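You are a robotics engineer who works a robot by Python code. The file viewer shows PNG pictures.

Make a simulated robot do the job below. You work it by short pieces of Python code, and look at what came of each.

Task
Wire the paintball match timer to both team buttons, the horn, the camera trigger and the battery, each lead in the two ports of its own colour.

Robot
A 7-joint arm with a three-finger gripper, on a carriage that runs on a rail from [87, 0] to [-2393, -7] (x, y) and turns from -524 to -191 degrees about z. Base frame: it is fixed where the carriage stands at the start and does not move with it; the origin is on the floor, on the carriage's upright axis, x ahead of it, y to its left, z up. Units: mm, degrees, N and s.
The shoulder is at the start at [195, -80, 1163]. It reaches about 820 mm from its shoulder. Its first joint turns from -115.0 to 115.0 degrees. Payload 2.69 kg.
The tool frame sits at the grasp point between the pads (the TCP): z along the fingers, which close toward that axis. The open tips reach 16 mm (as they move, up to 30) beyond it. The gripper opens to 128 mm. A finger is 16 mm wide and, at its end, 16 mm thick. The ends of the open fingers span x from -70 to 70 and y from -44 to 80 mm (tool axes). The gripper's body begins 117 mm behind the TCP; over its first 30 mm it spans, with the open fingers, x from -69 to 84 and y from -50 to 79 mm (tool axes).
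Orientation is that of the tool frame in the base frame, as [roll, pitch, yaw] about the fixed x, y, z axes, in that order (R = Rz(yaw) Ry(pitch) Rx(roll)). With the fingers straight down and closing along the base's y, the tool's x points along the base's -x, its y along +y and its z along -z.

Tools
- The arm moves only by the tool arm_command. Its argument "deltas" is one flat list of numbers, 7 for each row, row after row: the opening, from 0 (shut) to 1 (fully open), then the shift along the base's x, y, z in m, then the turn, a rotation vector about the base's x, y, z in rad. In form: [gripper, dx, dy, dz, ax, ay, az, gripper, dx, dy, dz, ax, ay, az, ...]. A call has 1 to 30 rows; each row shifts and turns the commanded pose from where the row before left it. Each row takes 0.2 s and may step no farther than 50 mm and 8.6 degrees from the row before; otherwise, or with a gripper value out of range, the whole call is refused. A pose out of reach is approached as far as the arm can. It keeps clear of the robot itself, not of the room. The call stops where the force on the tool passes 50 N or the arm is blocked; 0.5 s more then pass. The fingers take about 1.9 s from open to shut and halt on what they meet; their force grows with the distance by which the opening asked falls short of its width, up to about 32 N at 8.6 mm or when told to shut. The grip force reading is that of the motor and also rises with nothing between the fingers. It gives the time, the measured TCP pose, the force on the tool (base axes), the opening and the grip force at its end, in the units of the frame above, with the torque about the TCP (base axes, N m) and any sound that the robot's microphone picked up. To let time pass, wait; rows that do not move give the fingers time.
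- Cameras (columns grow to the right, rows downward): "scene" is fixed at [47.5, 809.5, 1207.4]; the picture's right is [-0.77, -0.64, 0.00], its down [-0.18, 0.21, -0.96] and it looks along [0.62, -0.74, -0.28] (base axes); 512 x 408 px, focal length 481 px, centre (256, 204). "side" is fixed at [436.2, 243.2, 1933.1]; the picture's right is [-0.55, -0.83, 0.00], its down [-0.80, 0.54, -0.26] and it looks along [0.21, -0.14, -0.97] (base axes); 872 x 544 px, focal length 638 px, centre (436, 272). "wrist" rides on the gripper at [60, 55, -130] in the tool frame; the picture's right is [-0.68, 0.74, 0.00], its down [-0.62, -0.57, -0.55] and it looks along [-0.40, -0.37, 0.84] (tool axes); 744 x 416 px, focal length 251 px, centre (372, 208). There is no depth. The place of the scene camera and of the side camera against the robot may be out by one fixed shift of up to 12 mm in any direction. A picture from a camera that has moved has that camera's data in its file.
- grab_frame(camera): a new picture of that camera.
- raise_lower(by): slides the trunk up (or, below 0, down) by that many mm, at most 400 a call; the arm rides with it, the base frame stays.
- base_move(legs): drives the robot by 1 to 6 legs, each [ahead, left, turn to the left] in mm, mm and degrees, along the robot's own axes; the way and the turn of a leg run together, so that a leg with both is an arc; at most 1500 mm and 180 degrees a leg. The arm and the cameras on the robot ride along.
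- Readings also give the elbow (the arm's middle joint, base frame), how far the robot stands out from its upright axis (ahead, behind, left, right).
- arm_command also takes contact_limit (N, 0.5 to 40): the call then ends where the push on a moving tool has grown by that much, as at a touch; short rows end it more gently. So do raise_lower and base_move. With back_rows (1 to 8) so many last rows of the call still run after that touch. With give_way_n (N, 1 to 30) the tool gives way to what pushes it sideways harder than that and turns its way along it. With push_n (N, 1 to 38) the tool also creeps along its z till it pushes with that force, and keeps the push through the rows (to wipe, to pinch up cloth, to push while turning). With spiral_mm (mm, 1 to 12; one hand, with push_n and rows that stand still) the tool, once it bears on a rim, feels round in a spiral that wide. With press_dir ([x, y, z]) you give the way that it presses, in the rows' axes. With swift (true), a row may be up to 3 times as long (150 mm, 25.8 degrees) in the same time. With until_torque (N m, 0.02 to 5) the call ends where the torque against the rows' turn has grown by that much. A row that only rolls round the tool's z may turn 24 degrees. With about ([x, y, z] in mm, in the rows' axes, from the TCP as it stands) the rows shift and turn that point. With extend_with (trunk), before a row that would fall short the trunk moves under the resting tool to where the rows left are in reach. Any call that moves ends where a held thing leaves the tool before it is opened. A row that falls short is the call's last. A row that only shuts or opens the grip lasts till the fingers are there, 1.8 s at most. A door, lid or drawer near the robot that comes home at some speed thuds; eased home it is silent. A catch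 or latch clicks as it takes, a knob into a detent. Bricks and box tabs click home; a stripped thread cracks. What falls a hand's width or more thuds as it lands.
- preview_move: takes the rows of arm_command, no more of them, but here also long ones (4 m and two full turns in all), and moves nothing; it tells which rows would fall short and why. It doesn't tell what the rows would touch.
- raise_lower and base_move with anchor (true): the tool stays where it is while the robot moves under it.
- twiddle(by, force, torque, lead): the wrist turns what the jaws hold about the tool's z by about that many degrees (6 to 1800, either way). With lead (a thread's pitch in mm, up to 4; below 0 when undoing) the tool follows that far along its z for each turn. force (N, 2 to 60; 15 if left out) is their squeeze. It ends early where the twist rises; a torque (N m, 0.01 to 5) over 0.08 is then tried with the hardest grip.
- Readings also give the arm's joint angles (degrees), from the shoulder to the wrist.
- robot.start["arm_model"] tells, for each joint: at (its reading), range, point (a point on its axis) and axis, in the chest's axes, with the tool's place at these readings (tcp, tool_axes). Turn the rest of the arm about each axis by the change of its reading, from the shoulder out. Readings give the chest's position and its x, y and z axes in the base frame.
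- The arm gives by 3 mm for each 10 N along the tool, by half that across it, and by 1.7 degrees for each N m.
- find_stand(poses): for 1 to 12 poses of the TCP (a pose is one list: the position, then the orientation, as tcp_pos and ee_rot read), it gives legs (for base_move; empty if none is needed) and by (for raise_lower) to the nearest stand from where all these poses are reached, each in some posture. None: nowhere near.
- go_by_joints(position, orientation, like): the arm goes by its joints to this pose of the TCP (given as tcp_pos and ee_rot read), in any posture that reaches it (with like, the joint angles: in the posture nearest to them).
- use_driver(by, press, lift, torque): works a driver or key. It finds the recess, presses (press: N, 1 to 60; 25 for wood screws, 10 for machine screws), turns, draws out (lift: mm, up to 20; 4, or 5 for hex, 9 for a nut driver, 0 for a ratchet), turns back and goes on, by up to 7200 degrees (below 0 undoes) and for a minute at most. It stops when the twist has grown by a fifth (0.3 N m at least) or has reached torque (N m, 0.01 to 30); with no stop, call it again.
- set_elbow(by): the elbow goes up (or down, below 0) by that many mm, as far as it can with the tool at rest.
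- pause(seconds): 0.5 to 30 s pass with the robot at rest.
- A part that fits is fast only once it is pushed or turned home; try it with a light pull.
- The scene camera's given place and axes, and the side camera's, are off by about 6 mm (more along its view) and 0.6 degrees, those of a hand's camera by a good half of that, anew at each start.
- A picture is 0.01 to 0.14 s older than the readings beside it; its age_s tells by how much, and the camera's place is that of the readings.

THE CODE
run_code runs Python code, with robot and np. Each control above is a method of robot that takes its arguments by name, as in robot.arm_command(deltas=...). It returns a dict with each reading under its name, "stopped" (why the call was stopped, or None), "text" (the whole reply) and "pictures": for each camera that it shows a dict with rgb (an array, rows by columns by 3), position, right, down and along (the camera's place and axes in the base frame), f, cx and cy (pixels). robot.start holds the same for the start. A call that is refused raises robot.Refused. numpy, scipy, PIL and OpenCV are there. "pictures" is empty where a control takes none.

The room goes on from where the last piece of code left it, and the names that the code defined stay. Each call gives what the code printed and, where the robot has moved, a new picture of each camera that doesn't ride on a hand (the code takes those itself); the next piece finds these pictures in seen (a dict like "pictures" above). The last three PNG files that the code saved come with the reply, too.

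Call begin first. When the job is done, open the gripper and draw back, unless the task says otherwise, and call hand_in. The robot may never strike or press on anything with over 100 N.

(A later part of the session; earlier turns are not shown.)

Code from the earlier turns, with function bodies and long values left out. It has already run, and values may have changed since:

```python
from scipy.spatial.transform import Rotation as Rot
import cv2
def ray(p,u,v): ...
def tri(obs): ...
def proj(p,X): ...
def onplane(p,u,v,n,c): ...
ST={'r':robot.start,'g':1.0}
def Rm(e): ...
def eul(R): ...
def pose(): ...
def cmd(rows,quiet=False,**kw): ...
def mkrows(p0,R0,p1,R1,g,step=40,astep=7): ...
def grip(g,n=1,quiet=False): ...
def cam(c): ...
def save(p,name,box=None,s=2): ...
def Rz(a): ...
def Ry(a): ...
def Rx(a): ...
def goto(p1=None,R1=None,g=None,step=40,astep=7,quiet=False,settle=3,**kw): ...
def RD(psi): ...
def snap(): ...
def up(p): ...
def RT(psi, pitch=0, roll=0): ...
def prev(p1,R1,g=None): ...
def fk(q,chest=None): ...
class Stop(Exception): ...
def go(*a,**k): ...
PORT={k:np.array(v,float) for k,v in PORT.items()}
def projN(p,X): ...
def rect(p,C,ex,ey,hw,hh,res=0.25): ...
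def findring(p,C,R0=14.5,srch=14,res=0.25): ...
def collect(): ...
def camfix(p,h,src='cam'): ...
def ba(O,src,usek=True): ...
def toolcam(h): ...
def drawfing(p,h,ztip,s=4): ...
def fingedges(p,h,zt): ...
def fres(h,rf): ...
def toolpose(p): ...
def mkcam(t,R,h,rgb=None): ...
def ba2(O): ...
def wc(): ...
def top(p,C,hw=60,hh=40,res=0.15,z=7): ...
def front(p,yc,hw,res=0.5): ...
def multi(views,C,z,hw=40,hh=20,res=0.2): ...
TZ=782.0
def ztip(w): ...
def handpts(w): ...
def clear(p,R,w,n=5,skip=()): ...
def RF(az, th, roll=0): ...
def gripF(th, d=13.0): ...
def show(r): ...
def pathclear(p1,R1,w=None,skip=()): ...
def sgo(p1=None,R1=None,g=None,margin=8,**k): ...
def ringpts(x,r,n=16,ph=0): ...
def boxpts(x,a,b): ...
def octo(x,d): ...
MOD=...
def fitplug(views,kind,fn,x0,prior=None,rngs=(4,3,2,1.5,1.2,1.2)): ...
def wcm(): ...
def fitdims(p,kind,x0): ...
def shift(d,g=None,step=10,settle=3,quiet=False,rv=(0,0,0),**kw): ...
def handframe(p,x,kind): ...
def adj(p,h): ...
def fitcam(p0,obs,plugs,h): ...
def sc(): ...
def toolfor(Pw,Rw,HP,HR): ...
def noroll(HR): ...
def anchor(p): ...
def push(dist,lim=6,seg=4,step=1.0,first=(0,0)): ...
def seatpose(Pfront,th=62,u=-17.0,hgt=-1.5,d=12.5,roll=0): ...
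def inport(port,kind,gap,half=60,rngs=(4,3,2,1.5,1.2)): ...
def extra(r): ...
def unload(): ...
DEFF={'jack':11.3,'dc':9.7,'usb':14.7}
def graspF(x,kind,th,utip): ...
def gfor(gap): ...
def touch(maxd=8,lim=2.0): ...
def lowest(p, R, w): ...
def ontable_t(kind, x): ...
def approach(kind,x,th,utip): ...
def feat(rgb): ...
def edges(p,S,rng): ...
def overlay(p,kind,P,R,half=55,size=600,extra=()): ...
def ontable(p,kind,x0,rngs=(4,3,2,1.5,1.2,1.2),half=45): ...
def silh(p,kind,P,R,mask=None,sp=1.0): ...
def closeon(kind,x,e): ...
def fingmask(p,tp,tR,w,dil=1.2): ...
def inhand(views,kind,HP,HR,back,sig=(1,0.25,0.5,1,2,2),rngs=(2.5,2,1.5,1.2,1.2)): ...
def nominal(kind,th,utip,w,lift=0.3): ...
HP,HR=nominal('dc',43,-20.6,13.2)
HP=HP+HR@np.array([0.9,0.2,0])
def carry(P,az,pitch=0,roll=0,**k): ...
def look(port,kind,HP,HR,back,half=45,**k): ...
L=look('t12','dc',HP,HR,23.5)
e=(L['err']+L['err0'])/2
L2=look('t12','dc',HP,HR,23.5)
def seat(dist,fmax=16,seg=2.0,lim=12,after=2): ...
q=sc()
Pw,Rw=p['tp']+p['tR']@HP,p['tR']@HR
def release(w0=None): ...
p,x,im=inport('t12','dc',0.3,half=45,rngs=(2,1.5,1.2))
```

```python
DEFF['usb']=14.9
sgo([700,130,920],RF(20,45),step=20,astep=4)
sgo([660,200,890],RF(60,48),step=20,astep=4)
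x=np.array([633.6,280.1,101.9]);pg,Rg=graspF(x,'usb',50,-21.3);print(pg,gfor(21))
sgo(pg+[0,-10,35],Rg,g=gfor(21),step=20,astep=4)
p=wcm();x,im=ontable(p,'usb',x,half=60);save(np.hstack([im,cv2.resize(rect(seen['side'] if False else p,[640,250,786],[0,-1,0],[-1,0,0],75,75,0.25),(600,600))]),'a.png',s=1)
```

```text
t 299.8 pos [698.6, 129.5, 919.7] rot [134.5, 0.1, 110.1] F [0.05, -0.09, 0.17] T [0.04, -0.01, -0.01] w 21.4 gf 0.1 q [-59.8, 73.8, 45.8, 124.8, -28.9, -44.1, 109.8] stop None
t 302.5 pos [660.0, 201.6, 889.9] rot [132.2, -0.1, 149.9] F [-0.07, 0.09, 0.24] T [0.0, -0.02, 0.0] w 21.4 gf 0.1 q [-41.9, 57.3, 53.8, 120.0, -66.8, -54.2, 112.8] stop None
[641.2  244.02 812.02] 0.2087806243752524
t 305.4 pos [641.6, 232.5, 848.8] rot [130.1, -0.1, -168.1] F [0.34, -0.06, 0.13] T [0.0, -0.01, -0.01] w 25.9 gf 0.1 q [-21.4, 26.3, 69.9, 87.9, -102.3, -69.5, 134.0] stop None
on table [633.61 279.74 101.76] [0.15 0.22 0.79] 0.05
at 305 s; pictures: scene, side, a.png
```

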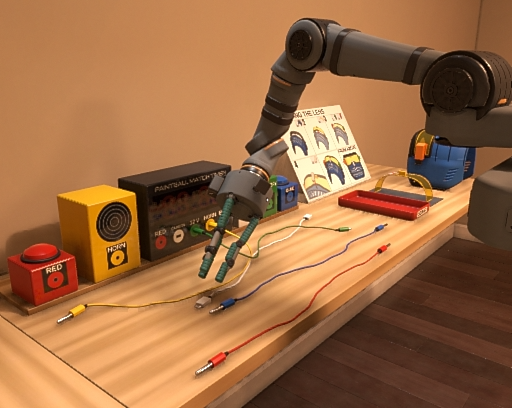

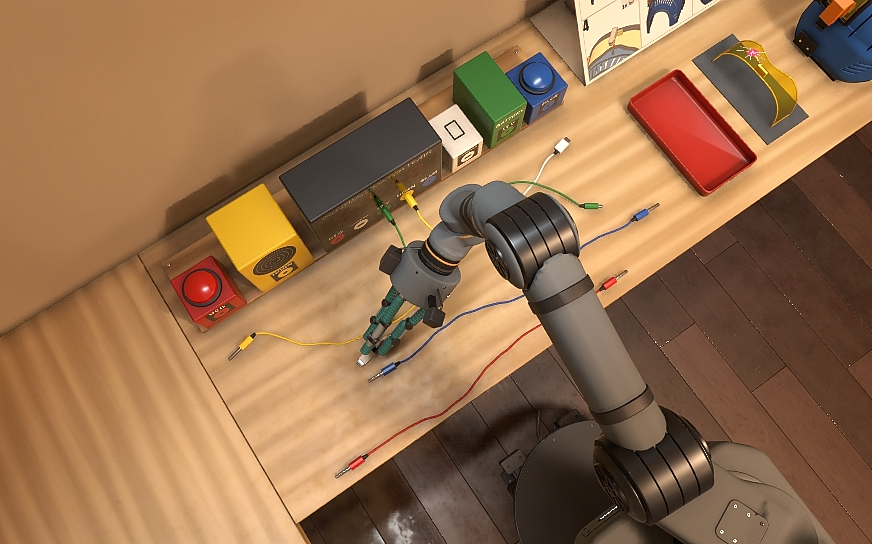

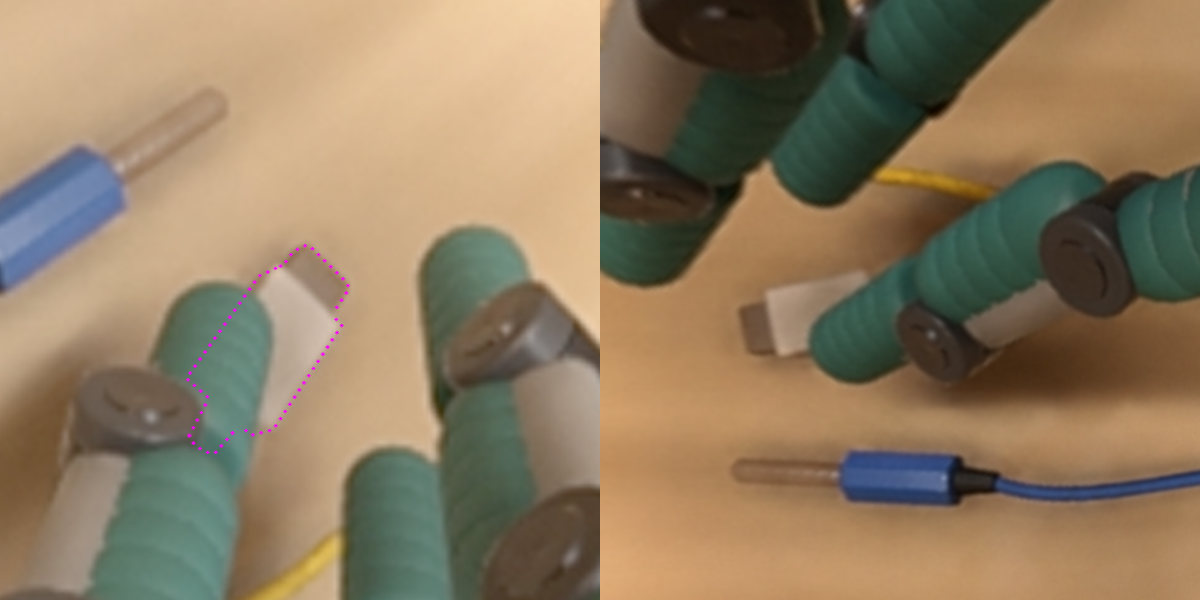

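```python
def approach(kind,x,th,utip):
    p=wcm();x,im=ontable(p,kind,x,rngs=(2.5,2,1.5,1.2));pg,Rg=graspF(x,kind,th,utip)
    shift(pg+[0,0,16]-p['tp'],rv=Rot.from_matrix(Rg@p['tR'].T).as_rotvec(),step=5,contact_limit=4,quiet=True)
    p=wcm();x_,im=ontable(p,kind,x,rngs=(2,1.5,1.2))
    if np.linalg.norm(x_[:2]-x[:2])<2.5: x=np.r_[(x[:2]+2*x_[:2])/3,x[2]]
    pg,Rg=graspF(x,kind,th,utip)
    r=shift(pg+[0,0,7]-p['tp'],step=3,contact_limit=3,quiet=True)
    if r['stopped']: raise Stop('early touch')
    touch(10)
    p=wcm();dz=TZ-lowest(p['tp'],p['tR'],p['w']);print('dz',round(dz,2))
    p['tp']=p['tp']+[0,0,dz];p['position']=p['position']+[0,0,dz]
    im0=overlay(p,kind,np.array([x[0],x[1],TZ+MOD[kind]['h']/2]),Rz(x[2]),45)
    print('err by earlier fit (plug axes)',Rz(x[2]).T@(pg-p['tp']))
    x_,im=ontable(p,kind,x,rngs=(2,1.5,1.2));pg,Rg=graspF(np.r_[x_[:2],x[2]],kind,th,utip);e=pg-p['tp'];print('err (plug axes)',Rz(x[2]).T@e)
    return p,x,x_,np.hstack([im0,im]),e
p,x,x_,im,e=approach('usb',x,50,-21.3);save(im,'a.png',s=1)
```

```text
on table [633.59 279.75 101.75] [0.15 0.22 0.78] 0.03
on table [633.18 280.3  102.65] [0.15 0.18 0.57] 0.01
touch True [640.8, 244.0, 812.6] [-0.2, 0.08, 1.58]
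dz 1.38
err by earlier fit (plug axes) [-0.75  0.42 -1.59]
on table [633.33 280.06 101.34] [0.18 0.18 0.42] 0.01
err (plug axes) [-0.81  0.42 -1.59]
at 312 s; pictures: scene, side, a.png
```

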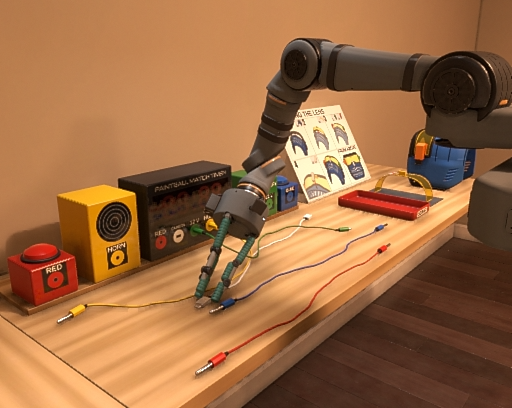

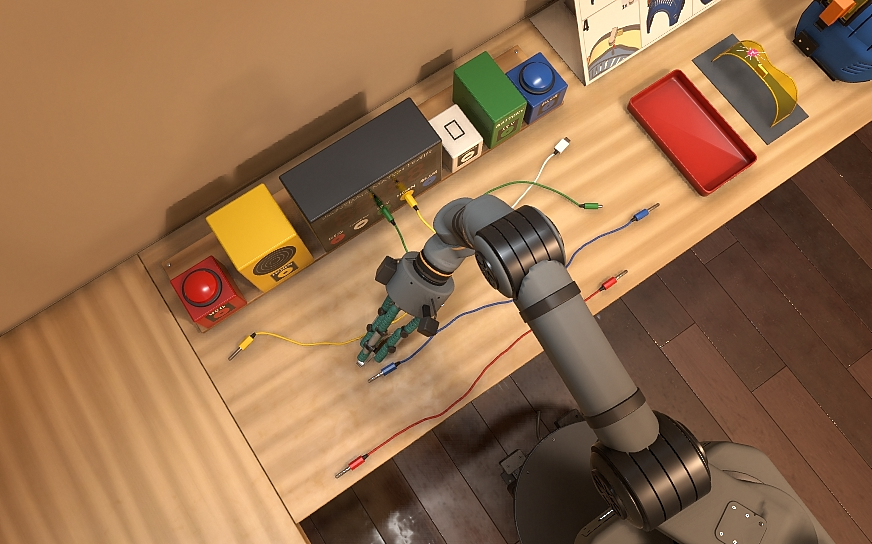

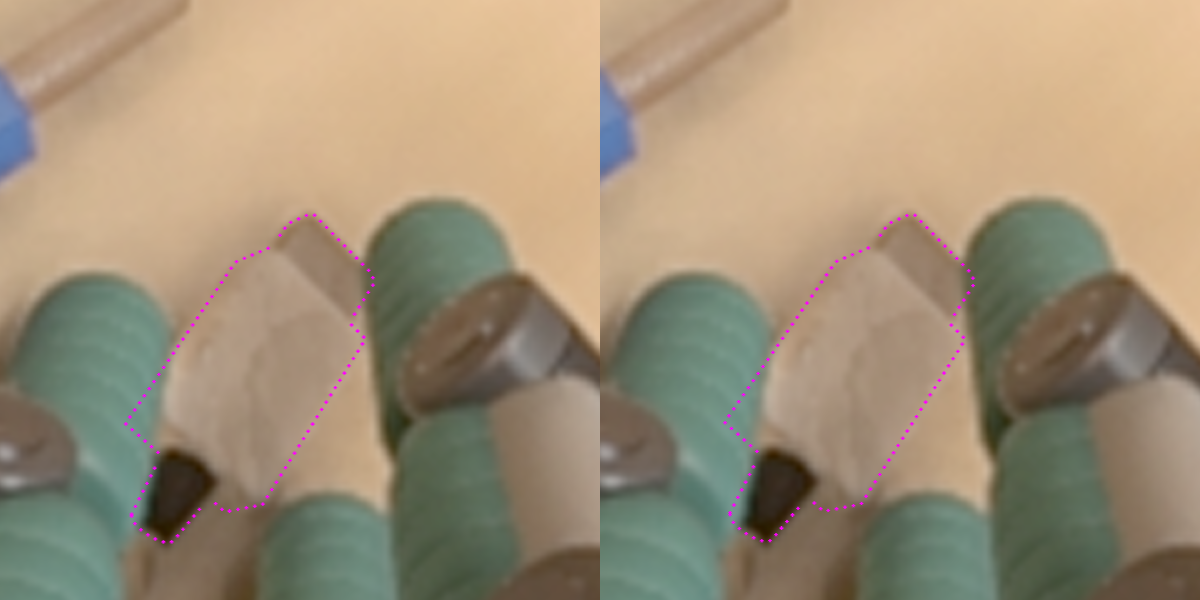

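```python
def closeon(kind,e,th,utip):
    d=MOD[kind]['d']
    shift([e[0],e[1],0.8],settle=2,quiet=True)
    grip(gfor(d+2.0),3,quiet=True)
    touch(4)
    cmd([[gfor(d-2),0,0,-0.0005,0,0,0],[gfor(d-2),0,0,0,0,0,0],[0,0,0,0,0,0,0],[0,0,0,0,0,0,0],[0,0,0,0,0,0,0]])
    p2=wcm();HP,HR=nominal(kind,th,utip,p2['w'])
    (P1,R1),(Pw,Rw)=inhand([p2],kind,HP,HR,-utip+1.8,sig=(1.5,0.25,0.3,0.5,0.5,2))
    shift([0,0,20],step=3)
    p3=wcm()
    ims=[overlay(p2,kind,p2['tp']+p2['tR']@HP,p2['tR']@HR,40),overlay(p2,kind,Pw,Rw,40),overlay(p3,kind,p3['tp']+p3['tR']@P1,p3['tR']@R1,40)]
    return (HP,HR),(P1,R1),np.hstack(ims)
nom,fit,im=closeon('usb',e*[0.8,0.7,0],50,-21.2);save(im,'a.png',s=0.9)
```

```text
touch True [641.1, 242.8, 812.4] [-0.28, -0.15, 0.23]
t 322.1 pos [641.1, 242.8, 812.3] rot [130.1, 0.0, -168.2] F [-0.02, -0.14, -0.16] T [-0.01, -0.01, 0.0] w 20.2 gf 31.9 q [-23.9, 28.2, 76.4, 82.8, -101.3, -68.4, 132.3] stop None
in hand d [ 0.26  0.17  0.03  0.03 -0.29 -1.45] sd [0.3  0.2  0.34 0.62 0.62 0.55] 0.1
t 324.8 pos [640.7, 241.9, 832.7] rot [130.1, 0.0, -168.2] F [-0.09, -0.01, -0.3] T [0.01, -0.01, -0.02] w 20.2 gf 32.1 q [-23.8, 28.2, 72.6, 85.8, -101.7, -69.0, 133.4] stop None
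at 325 s; pictures: scene, side, a.png
```

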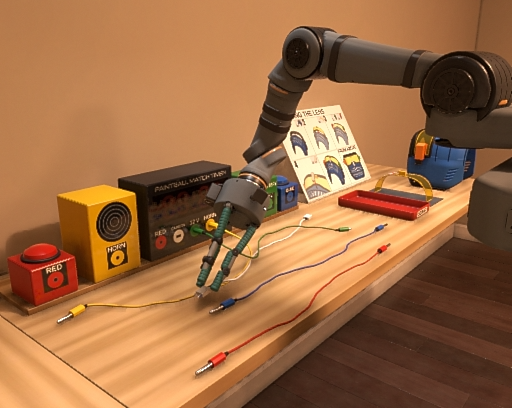

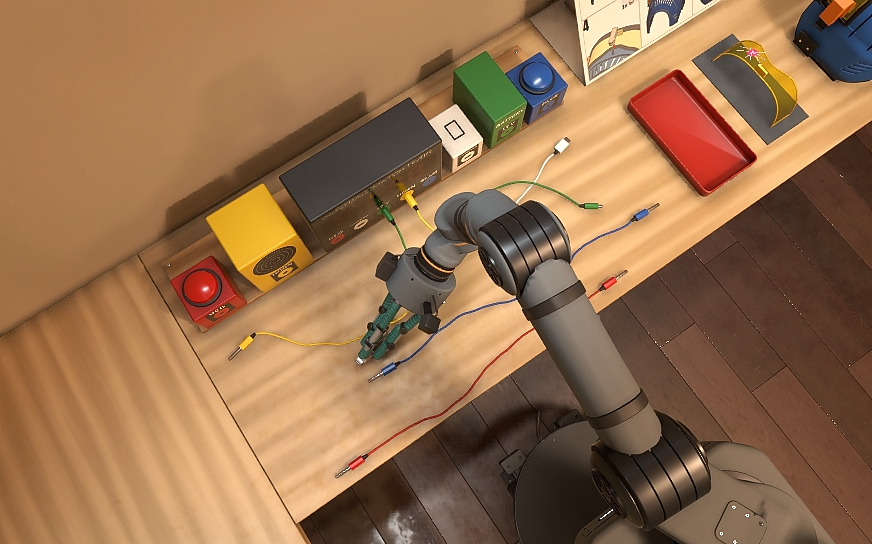

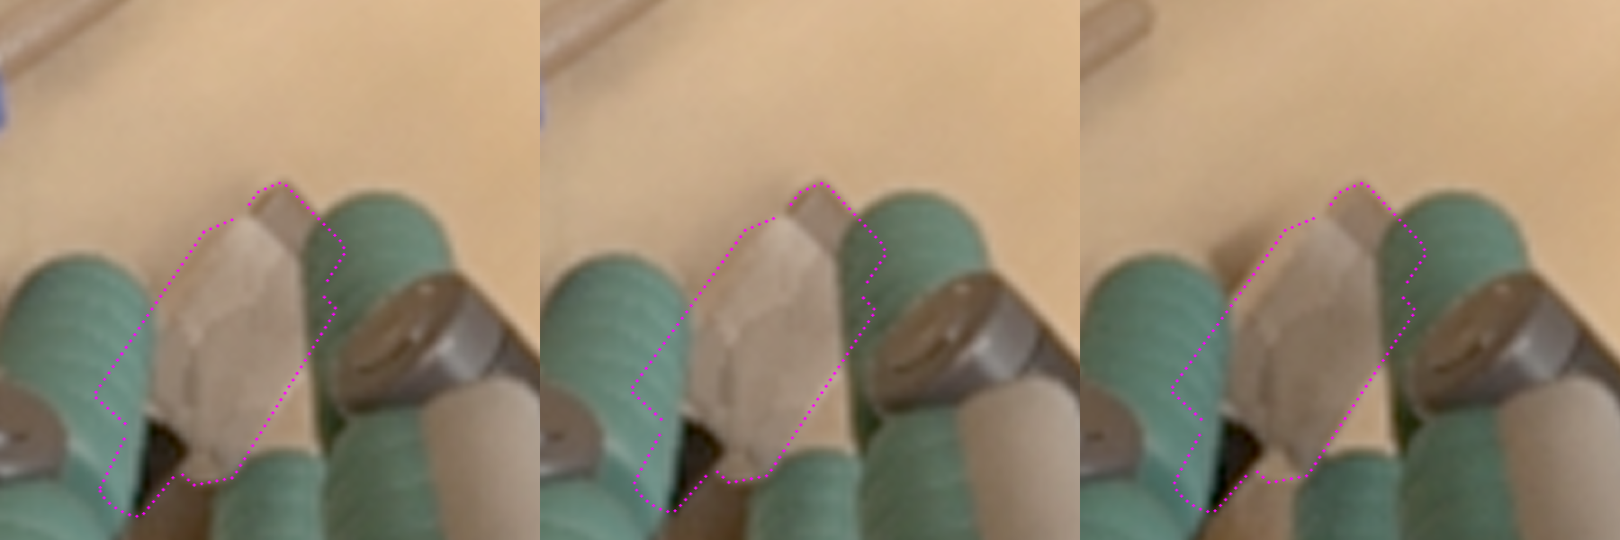

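```python
HP=(nom[0]+fit[0])/2;HR=Rot.from_matrix([nom[1],fit[1]]).mean().as_matrix()
carry([570,235,825],110,quiet=True)
carry([560,190,835],88,quiet=True)
carry([630,200,860],55,quiet=True)
carry([720,180,865],20,quiet=True)
carry([780,150,850],0,quiet=True)
carry(PORT['tCAM']-[9+14,0,0],0,step=8)
L=look('tCAM','usb',HP,HR,23);save(L['im'],'a.png',s=1)
```

```text
t 342.5 pos [776.7, 144.8, 855.7] rot [130.1, 0.0, 90.8] F [0.29, 0.03, -0.34] T [-0.03, -0.01, -0.01] w 19.9 gf 31.7 q [-63.4, 62.9, 64.4, 104.6, 11.5, -45.2, 101.8] stop None
anchor ['tRED', 'tBLUE'] [0.2  0.67 0.93]
in hand d [ 0.84 -0.11 -0.01 -0.6  -0.46 -1.64] sd [0.41 0.21 0.49 1.34 1.27 0.54] 0.16
tip-port [-13.11  -1.59  -0.8 ] (unfitted [-13.93  -0.56  -1.05] ) rpy [-0.59 -0.47 -1.61]
at 344 s; pictures: scene, side, a.png
```

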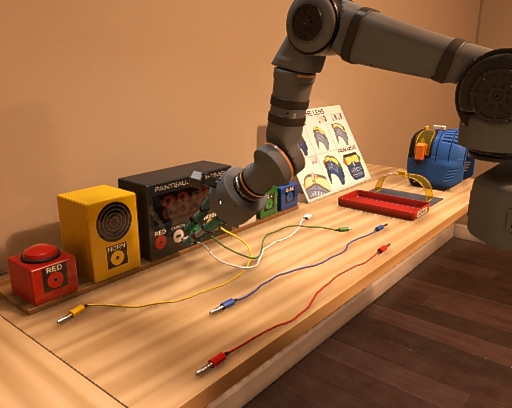

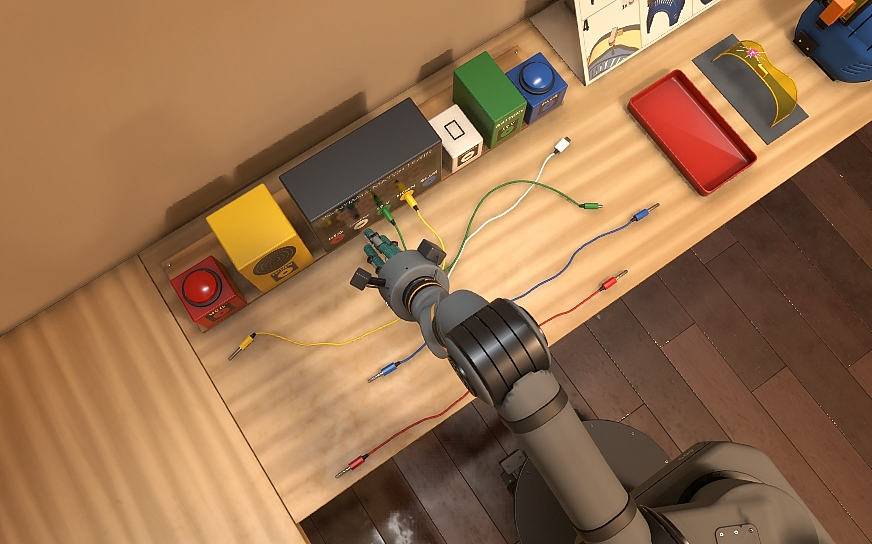

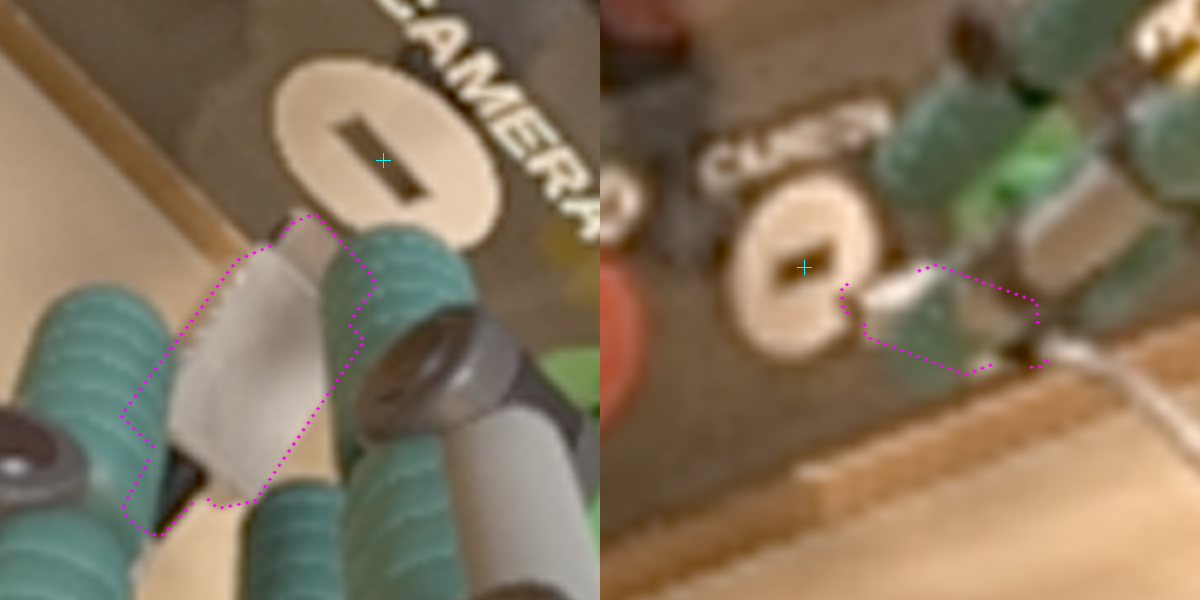

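```python
def blend(A,B,f): return A[0]*(1-f)+B[0]*f,Rot.from_matrix([A[1],B[1]]).mean(weights=[1-f,f]).as_matrix()
def aim(L,port,kind,HP,HR,dist,**k):
    p=L['p'];pt,Rt=toolfor(PORT[port]-[MOD[kind]['pin']+dist,0,0],np.eye(3),HP,HR)
    rv=Rot.from_matrix(Rt@p['tR'].T).as_rotvec();print('move',pt-p['tp'],np.degrees(rv))
    return shift(pt-p['tp'],rv=rv,step=2,contact_limit=3,quiet=True)
HP,HR=blend((HP,HR),(L['HP'],L['HR']),0.65)
aim(L,'tCAM','usb',HP,HR,3.5)
L=look('tCAM','usb',HP,HR,23,half=36);save(L['im'],'a.png',s=1)
```

```text
move [10.04  0.22  1.14] [0.39 0.31 1.04]
anchor ['tHORN', 'tBLUE'] [-0.04 -0.46  0.54]
in hand d [-0.04  0.17  0.43  0.47  0.05  0.98] sd [0.5  0.23 0.56 1.29 1.47 0.7 ] 0.17
tip-port [-3.41  0.4   1.13] (unfitted [-3.37 -0.32  0.73] ) rpy [0.41 0.18 0.99]
at 349 s; pictures: scene, side, a.png
```

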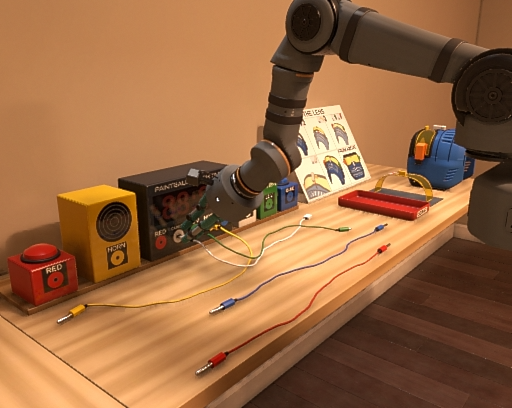

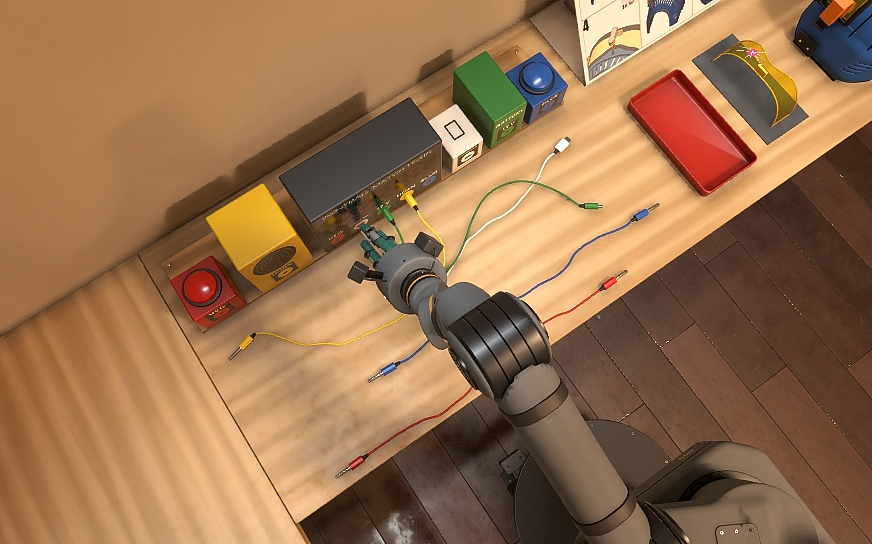

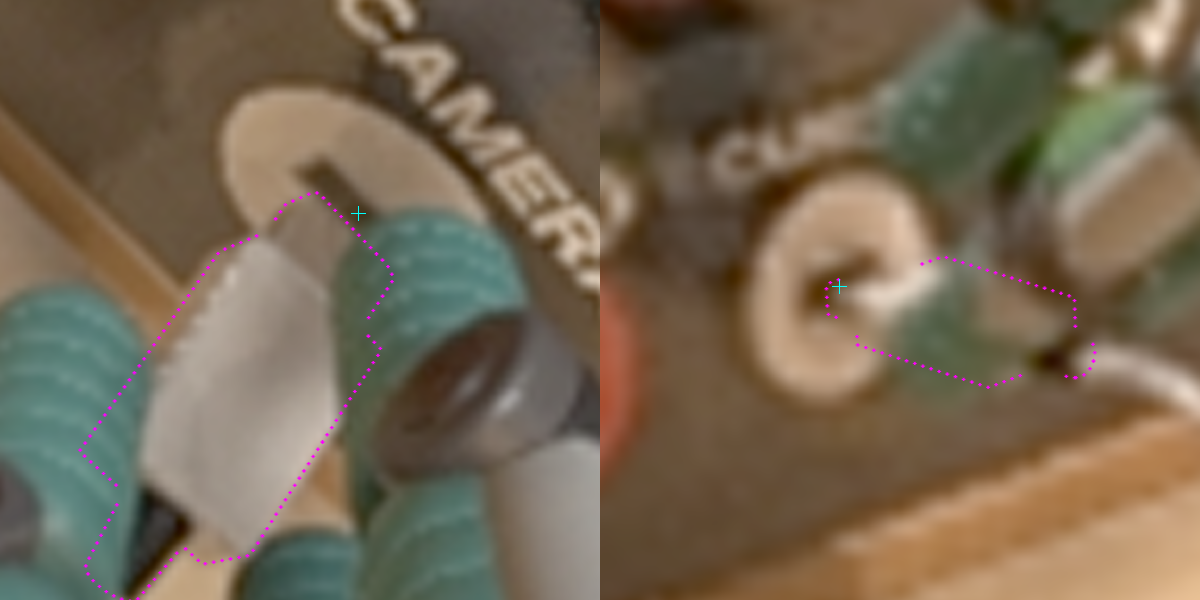

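```python
e=(L['err']+L['err0'])/2
r=push(8,lim=5,seg=2,first=(-e[1],-e[2]))
L2=look('tCAM','usb',HP,HR,23,half=36);save(L2['im'],'a.png',s=1)
```

```text
2 [787.9, 145.5, 857.9] [0.36, 0.27, 0.25] [-0.04, 0.0, 0.0] 19.9 []
4 [789.6, 146.6, 857.3] [-2.0, 0.29, 0.25] [-0.01, 0.06, 0.01] 19.9 []
6 [790.7, 146.5, 857.2] [-3.07, 0.59, -0.22] [0.05, 0.12, 0.06] 20.1 []
8 [792.9, 146.9, 858.0] [-5.9, -0.25, 0.31] [-0.03, 0.12, -0.04] 20.1 []
anchor ['tBLUE'] [ 0.21 -0.33  0.56]
in hand d [ 0.6  -0.3   0.1  -1.16 -0.93 -1.82] sd [0.57 0.23 0.51 1.71 1.92 0.71] 0.19
tip-port [ 2.98 -1.56  1.68] (unfitted [ 2.39 -0.25  1.05] ) rpy [-1.05 -0.46 -1.91]
at 358 s; pictures: scene, side, a.png
```

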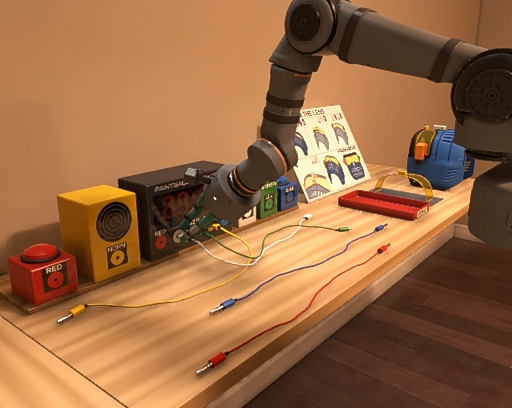

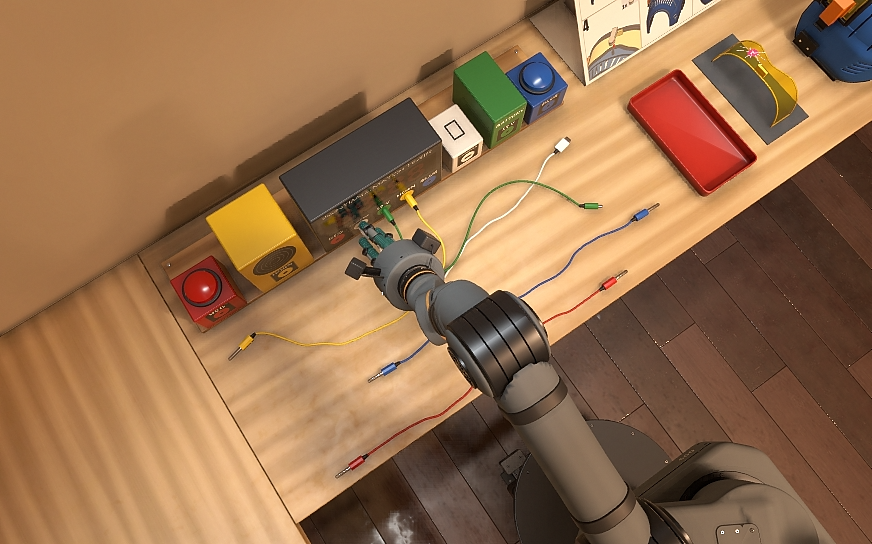

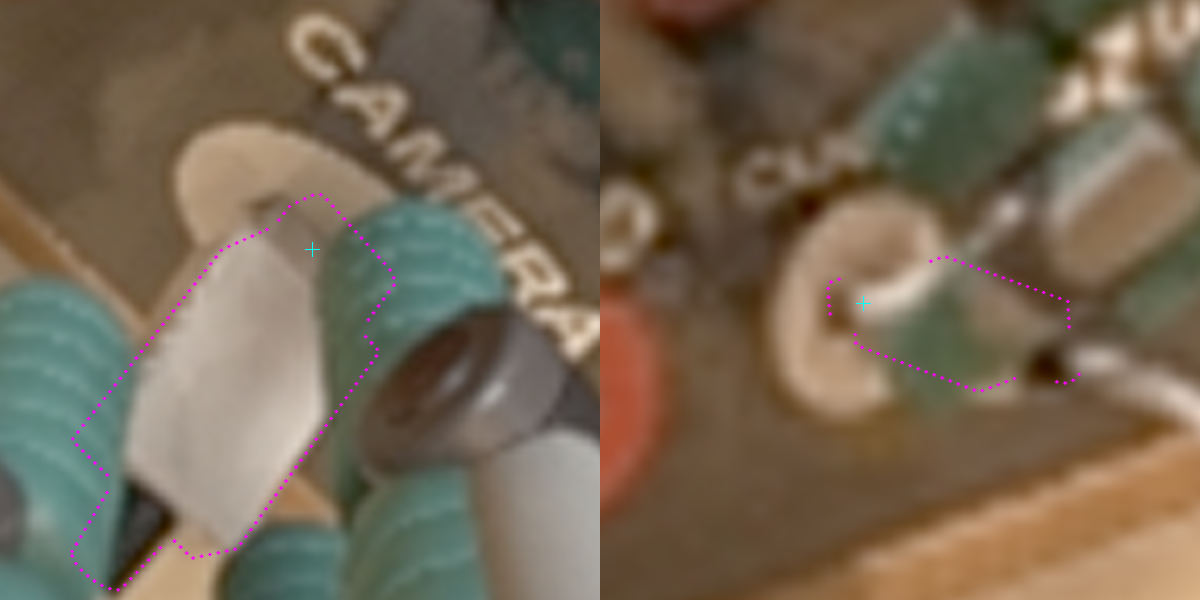

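```python
r=seat(13,fmax=14,seg=1.5,after=3)
def status(port,kind):
    p=anchor(wcm());q=sc();Pw,Rw=p['tp']+p['tR']@HP,p['tR']@HR;print('front-port',Pw-PORT[port],clear(p['tp'],p['tR'],p['w'],1))
    return np.hstack([overlay(p,kind,Pw,Rw,40,extra=[PORT[port]]),overlay(q,kind,Pw,Rw,20,extra=[PORT[port]])])
save(status('tCAM','usb'),'a.png',s=1)
```

```text
1.5 [793.2, 147.0, 857.9] [-7.57, -0.75, 2.32] [-0.02, 0.11, -0.04] 20.2 []
3.0 [793.5, 146.0, 857.5] [-10.15, -0.31, 2.19] [-0.03, 0.16, -0.04] 20.4 []
4.5 [795.4, 145.7, 858.4] [-10.68, -0.37, 2.63] [-0.03, 0.17, -0.02] 20.4 []
6.0 [798.8, 145.7, 858.9] [-10.05, -0.75, 2.84] [0.0, 0.12, 0.02] 19.9 ['heard: snap']
7.5 [798.9, 145.7, 859.0] [-12.17, -0.76, 1.91] [-0.03, 0.15, -0.07] 19.9 []
9.0 [798.9, 145.7, 859.2] [-15.09, -0.53, 2.01] [-0.02, 0.14, 0.01] 19.9 []
anchor ['tBLUE'] [ 0.14  0.08 -0.01]
front-port [-1.16 -0.35  0.08] [(np.float64(-0.0), 'fA', 'timer')]
at 369 s; pictures: scene, side, a.png
```

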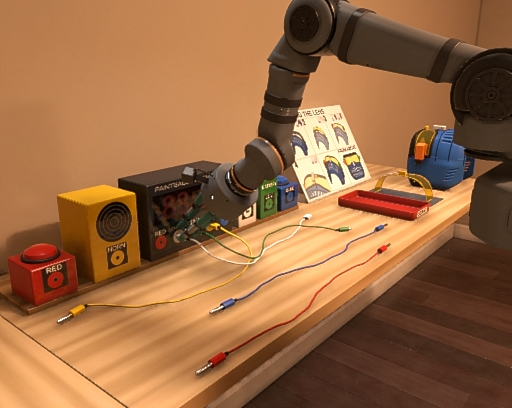

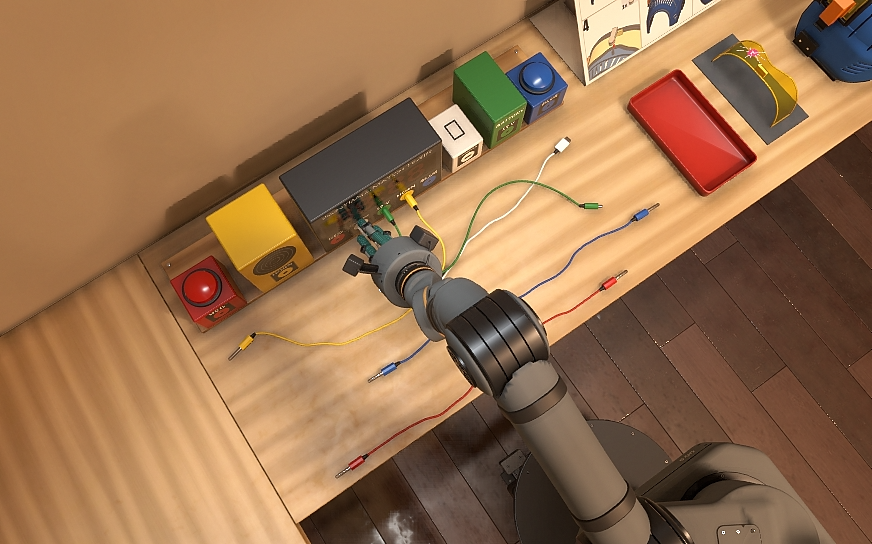

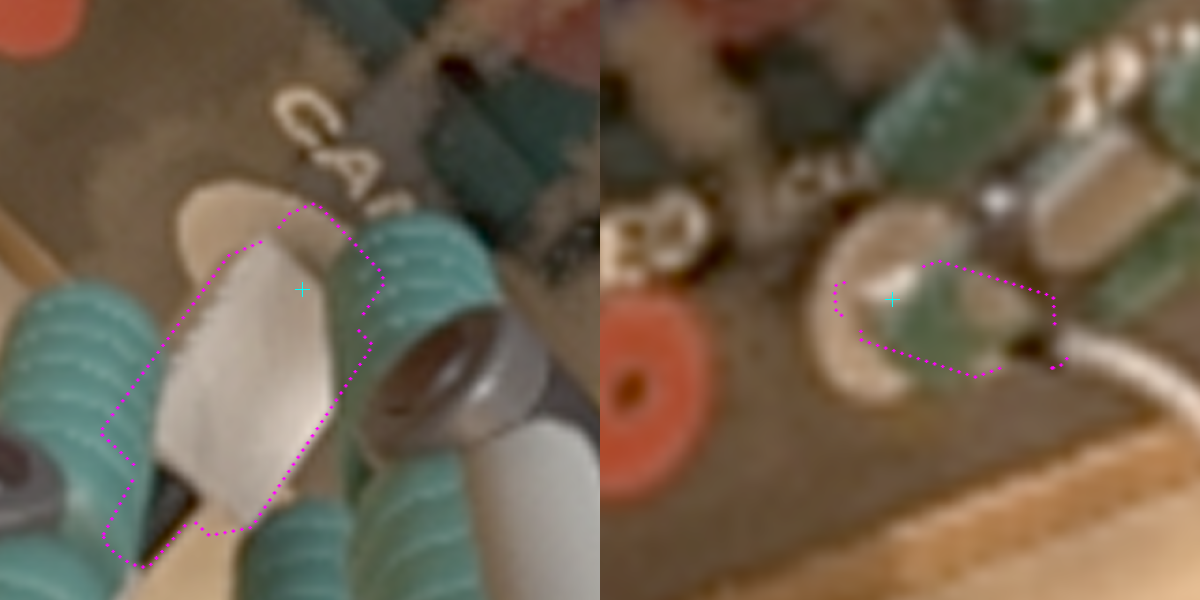

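```python
release()
shift([-4,0,10],step=3,quiet=True)
p,x,im=inport('tCAM','usb',0.8,half=36,rngs=(2,1.5,1.2))
shift([-5,-14,14],step=4,quiet=True)
p,x,im2=inport('tCAM','usb',0.8,half=36,rngs=(2,1.5,1.2))
save(np.hstack([im,im2]),'a.png',s=1)
```

```text
unloaded [798.7, 145.9, 858.6] [-1.0, -2.1, 1.26]
t 378.8 pos [789.8, 146.5, 859.9] rot [130.5, -0.2, 91.7] F [0.05, 0.31, -0.24] T [-0.02, 0.02, -0.01] w 27.8 gf 0.3 q [-60.9, 60.6, 64.1, 102.6, 8.9, -42.2, 101.8] stop None
anchor [] [0. 0. 0.]
gap,pitch,yaw,roll [ 2.43  4.01 -0.11 -0.42] sd [0.18 1.15 0.47 2.28] 0.39
anchor [] [0. 0. 0.]
gap,pitch,yaw,roll [1.71 0.28 1.97 1.47] sd [0.16 1.15 0.47 2.05] 0.15
at 382 s; pictures: scene, side, a.png
```

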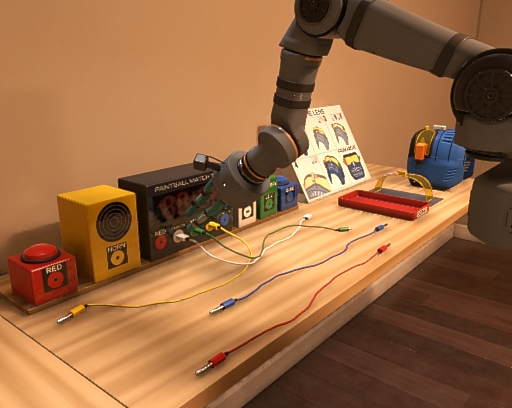

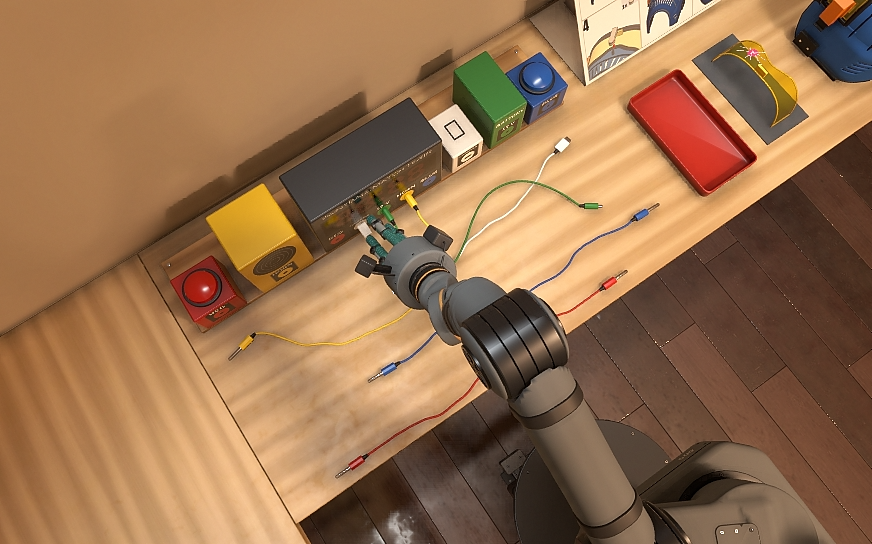

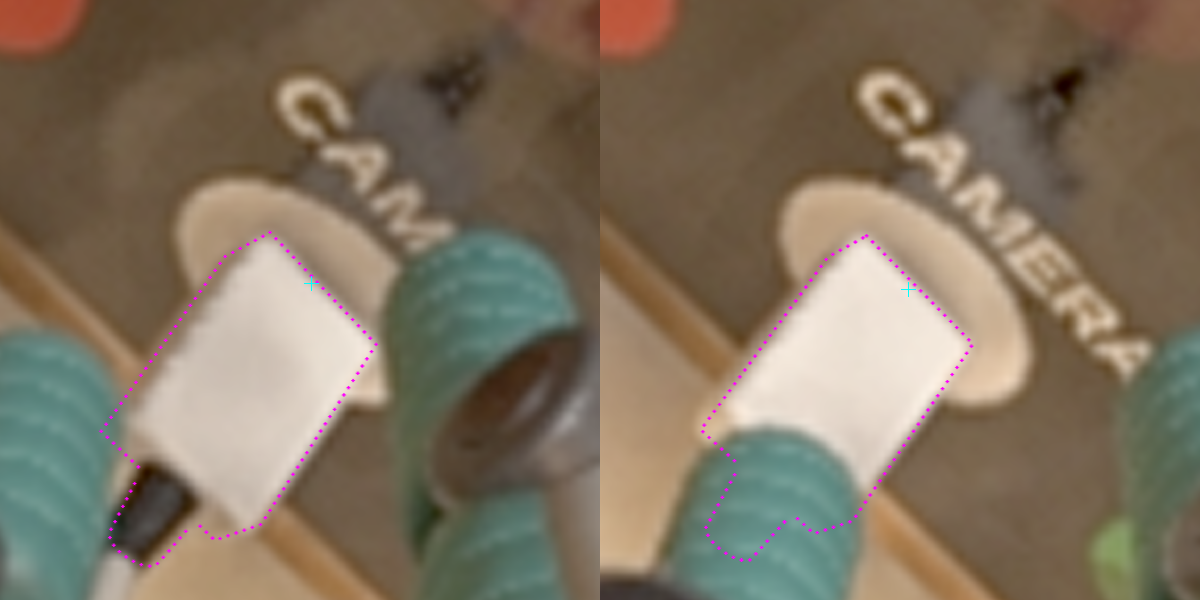

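```python
def seatpose(Pfront,kind,th=62,u=-17.0,hgt=-1.5,roll=0):
    R=RF(0,th,roll);Rr=(DEFF[kind]+0.2+16)/np.sqrt(3);w=2*(Rr-8)
    return np.array(Pfront)+Rx(roll)@[u,0,hgt]-R@np.array([0,-Rr/2,ztip(w)]),R
def regrip(port,kind,gap,u,hgt=-1.5,th=62,roll=0,fitgap=True):
    ps,Rs=seatpose(PORT[port]-[gap,0,0],kind,th,u,hgt,roll)
    sgo(ps+[-10,0,24],Rs,astep=3,step=10,margin=5,quiet=True)
    p=anchor(wcm())
    shift(ps-p['tp']+[-1,0,9],rv=Rot.from_matrix(Rs@p['tR'].T).as_rotvec(),step=4,contact_limit=3,quiet=True)
    p,x,im=inport(port,kind,gap,half=45,rngs=(2.5,2,1.5,1.2))
    if fitgap and abs(x[0]-gap)<2: gap=(gap+x[0])/2
    ps,Rs=seatpose(PORT[port]-[gap,0,0],kind,th,u,hgt,roll)
    r=shift(ps-p['tp'],step=3,contact_limit=3)
    if r['stopped']: raise Stop('touch')
    p,x,im=inport(port,kind,gap,half=45,rngs=(2.5,2,1.5,1.2));e=ps-p['tp'];print('err',e)
    if np.abs(e).max()>0.9: shift(e,step=2,contact_limit=3,quiet=True)
    d=MOD[kind]['d']
    cmd([[gfor(d+1.5),0,0,0,0,0,0],[gfor(d-2),0,0,0,0,0,0],[0,0,0,0,0,0,0],[0,0,0,0,0,0,0],[0,0,0,0,0,0,0]])
    return im
im=regrip('tCAM','usb',1.3,-19.0,-1.5,fitgap=False)
t0=anchor(wcm())
r=seat(9,fmax=17,seg=1.5)
t1=anchor(wcm());print(t1['tp']-t0['tp'])
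save(np.hstack([im]+[overlay(t,'usb',PORT['tCAM'],np.eye(3),45,extra=[PORT['tCAM']]) for t in (t0,t1)]),'a.png',s=0.9)
```

```text
anchor ['tCAM'] [ 0.22 -0.27  0.3 ]
anchor ['tRED', 'tCAM'] [-0.26 -0.19 -0.02]
gap,pitch,yaw,roll [ 1.12  4.99 -1.31 -1.12] sd [0.23 0.95 0.48 2.13] 0.22
t 387.1 pos [794.8, 147.0, 850.1] rot [117.7, 0.2, 89.9] F [-0.22, 0.11, -0.31] T [-0.01, 0.03, -0.01] w 27.8 gf 0.0 q [-67.7, 67.2, 74.8, 98.3, 18.5, -64.8, 107.2] stop None
anchor [] [0. 0. 0.]
gap,pitch,yaw,roll [ 2.42  2.04 -2.5  -3.51] sd [0.2  1.08 0.57 1.86] 0.32
err [ 0.91 -0.24  0.97]
t 394.5 pos [795.8, 146.7, 849.7] rot [118.0, 0.2, 89.9] F [-0.22, -0.1, -0.57] T [-0.02, 0.01, -0.01] w 19.8 gf 31.3 q [-67.5, 67.0, 74.5, 98.3, 18.3, -64.3, 107.1] stop None
anchor [] [0. 0. 0.]
1.5 [795.8, 146.6, 849.7] [-1.58, 1.06, -0.23] [0.0, 0.04, 0.03] 19.8 []
3.0 [795.9, 146.6, 849.8] [-6.27, 0.97, 0.16] [0.06, 0.1, 0.04] 19.8 []
4.5 [795.9, 146.7, 849.9] [-7.32, 0.51, 0.19] [0.01, 0.11, 0.0] 19.8 []
6.0 [796.7, 146.8, 851.2] [-10.7, 1.38, -0.11] [0.03, 0.16, 0.03] 19.8 []
7.5 [796.9, 147.0, 851.1] [-13.57, 1.75, 1.76] [0.07, 0.21, 0.04] 19.8 []
9.0 [797.1, 147.3, 851.2] [-14.36, 0.8, 1.06] [0.01, 0.22, -0.01] 19.8 []
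anchor [] [0. 0. 0.]
[1.69 0.54 1.16]
at 404 s; pictures: scene, side, a.png
```

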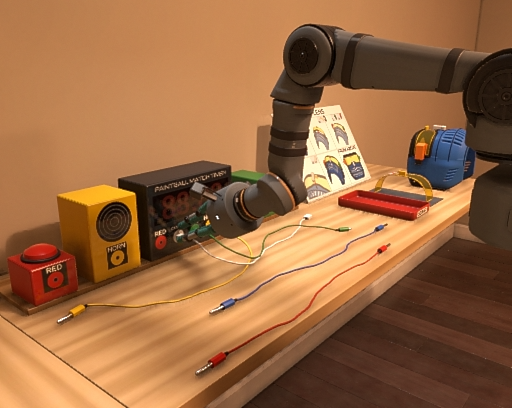

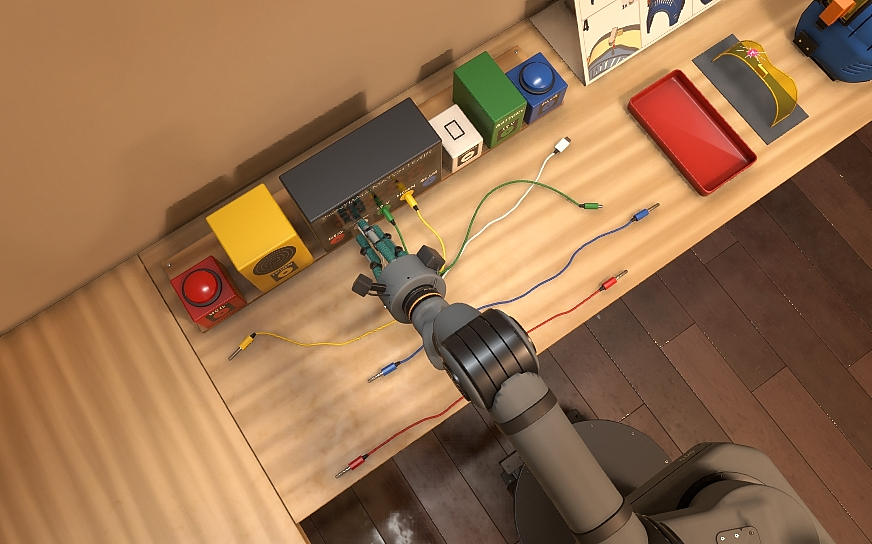

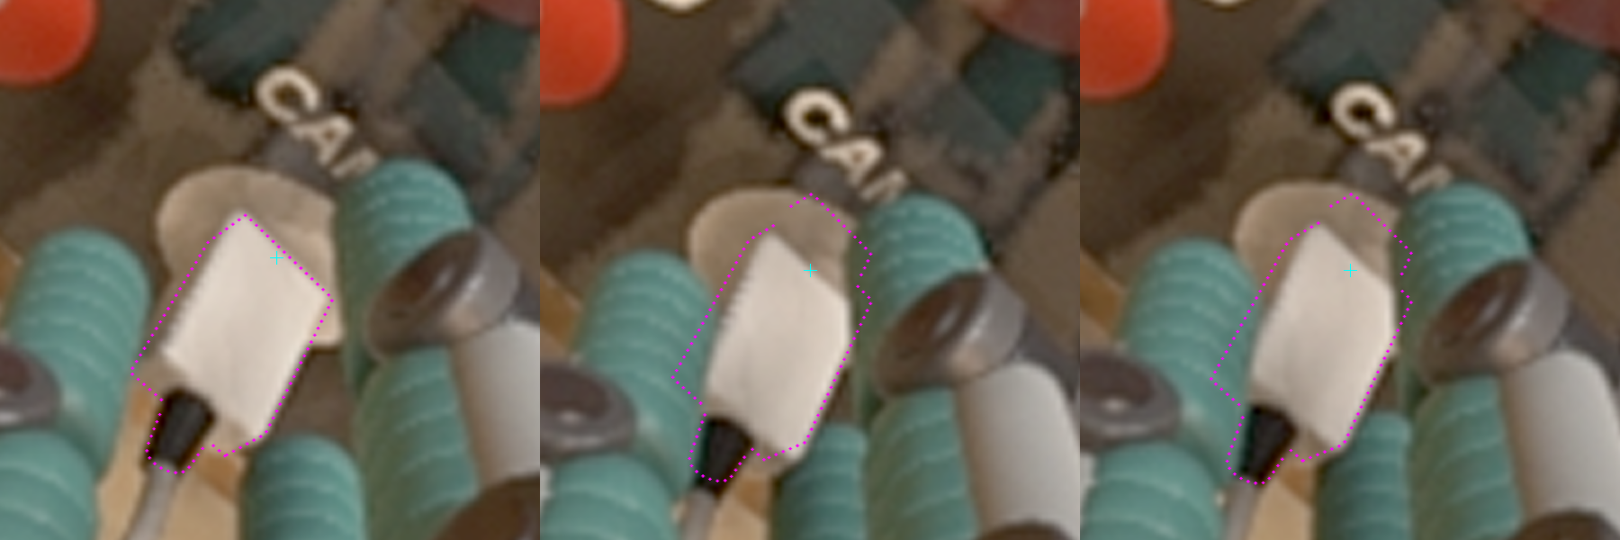

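```python
r=seat(2.9,fmax=18,seg=1.5)
release()
shift([-2,0,8],step=3,quiet=True)
p,x,im=inport('tCAM','usb',0.5,half=36,rngs=(2,1.5,1.2))
shift([-10,0,25],step=6,quiet=True)
sgo([770,110,900],RF(0,30),step=10,astep=4)
p,x,im2=inport('tCAM','usb',0.5,half=36,rngs=(2,1.5,1.2))
save(np.hstack([im,im2]),'a.png',s=1)
```

```text
1.5 [797.0, 147.0, 850.9] [-19.22, 0.73, 2.94] [-0.02, 0.23, 0.02] 19.8 []
unloaded [796.7, 147.0, 850.4] [-1.89, 1.48, -0.67]
t 415.1 pos [789.8, 147.6, 853.2] rot [118.0, 0.3, 90.1] F [-0.22, -0.08, -0.14] T [-0.01, 0.02, 0.05] w 27.1 gf 0.0 q [-68.2, 68.0, 73.7, 100.0, 18.1, -65.3, 107.4] stop None
anchor [] [0. 0. 0.]
gap,pitch,yaw,roll [ 1.44  3.59  0.05 -0.28] sd [0.22 1.57 0.67 1.9 ] 0.28
t 420.6 pos [769.8, 111.1, 898.7] rot [150.1, 0.1, 89.7] F [-0.51, -0.14, 0.25] T [0.01, 0.02, 0.0] w 27.1 gf 0.2 q [-47.5, 48.2, 49.1, 101.5, -2.9, -0.7, 93.0] stop None
anchor ['tRED', 'tBLUE'] [ 0.63 -0.61  0.27]
gap,pitch,yaw,roll [ 0.17 -0.52  0.5   6.61] sd [0.16 1.47 0.26 2.04] 0.27
at 421 s; pictures: scene, side, a.png
```

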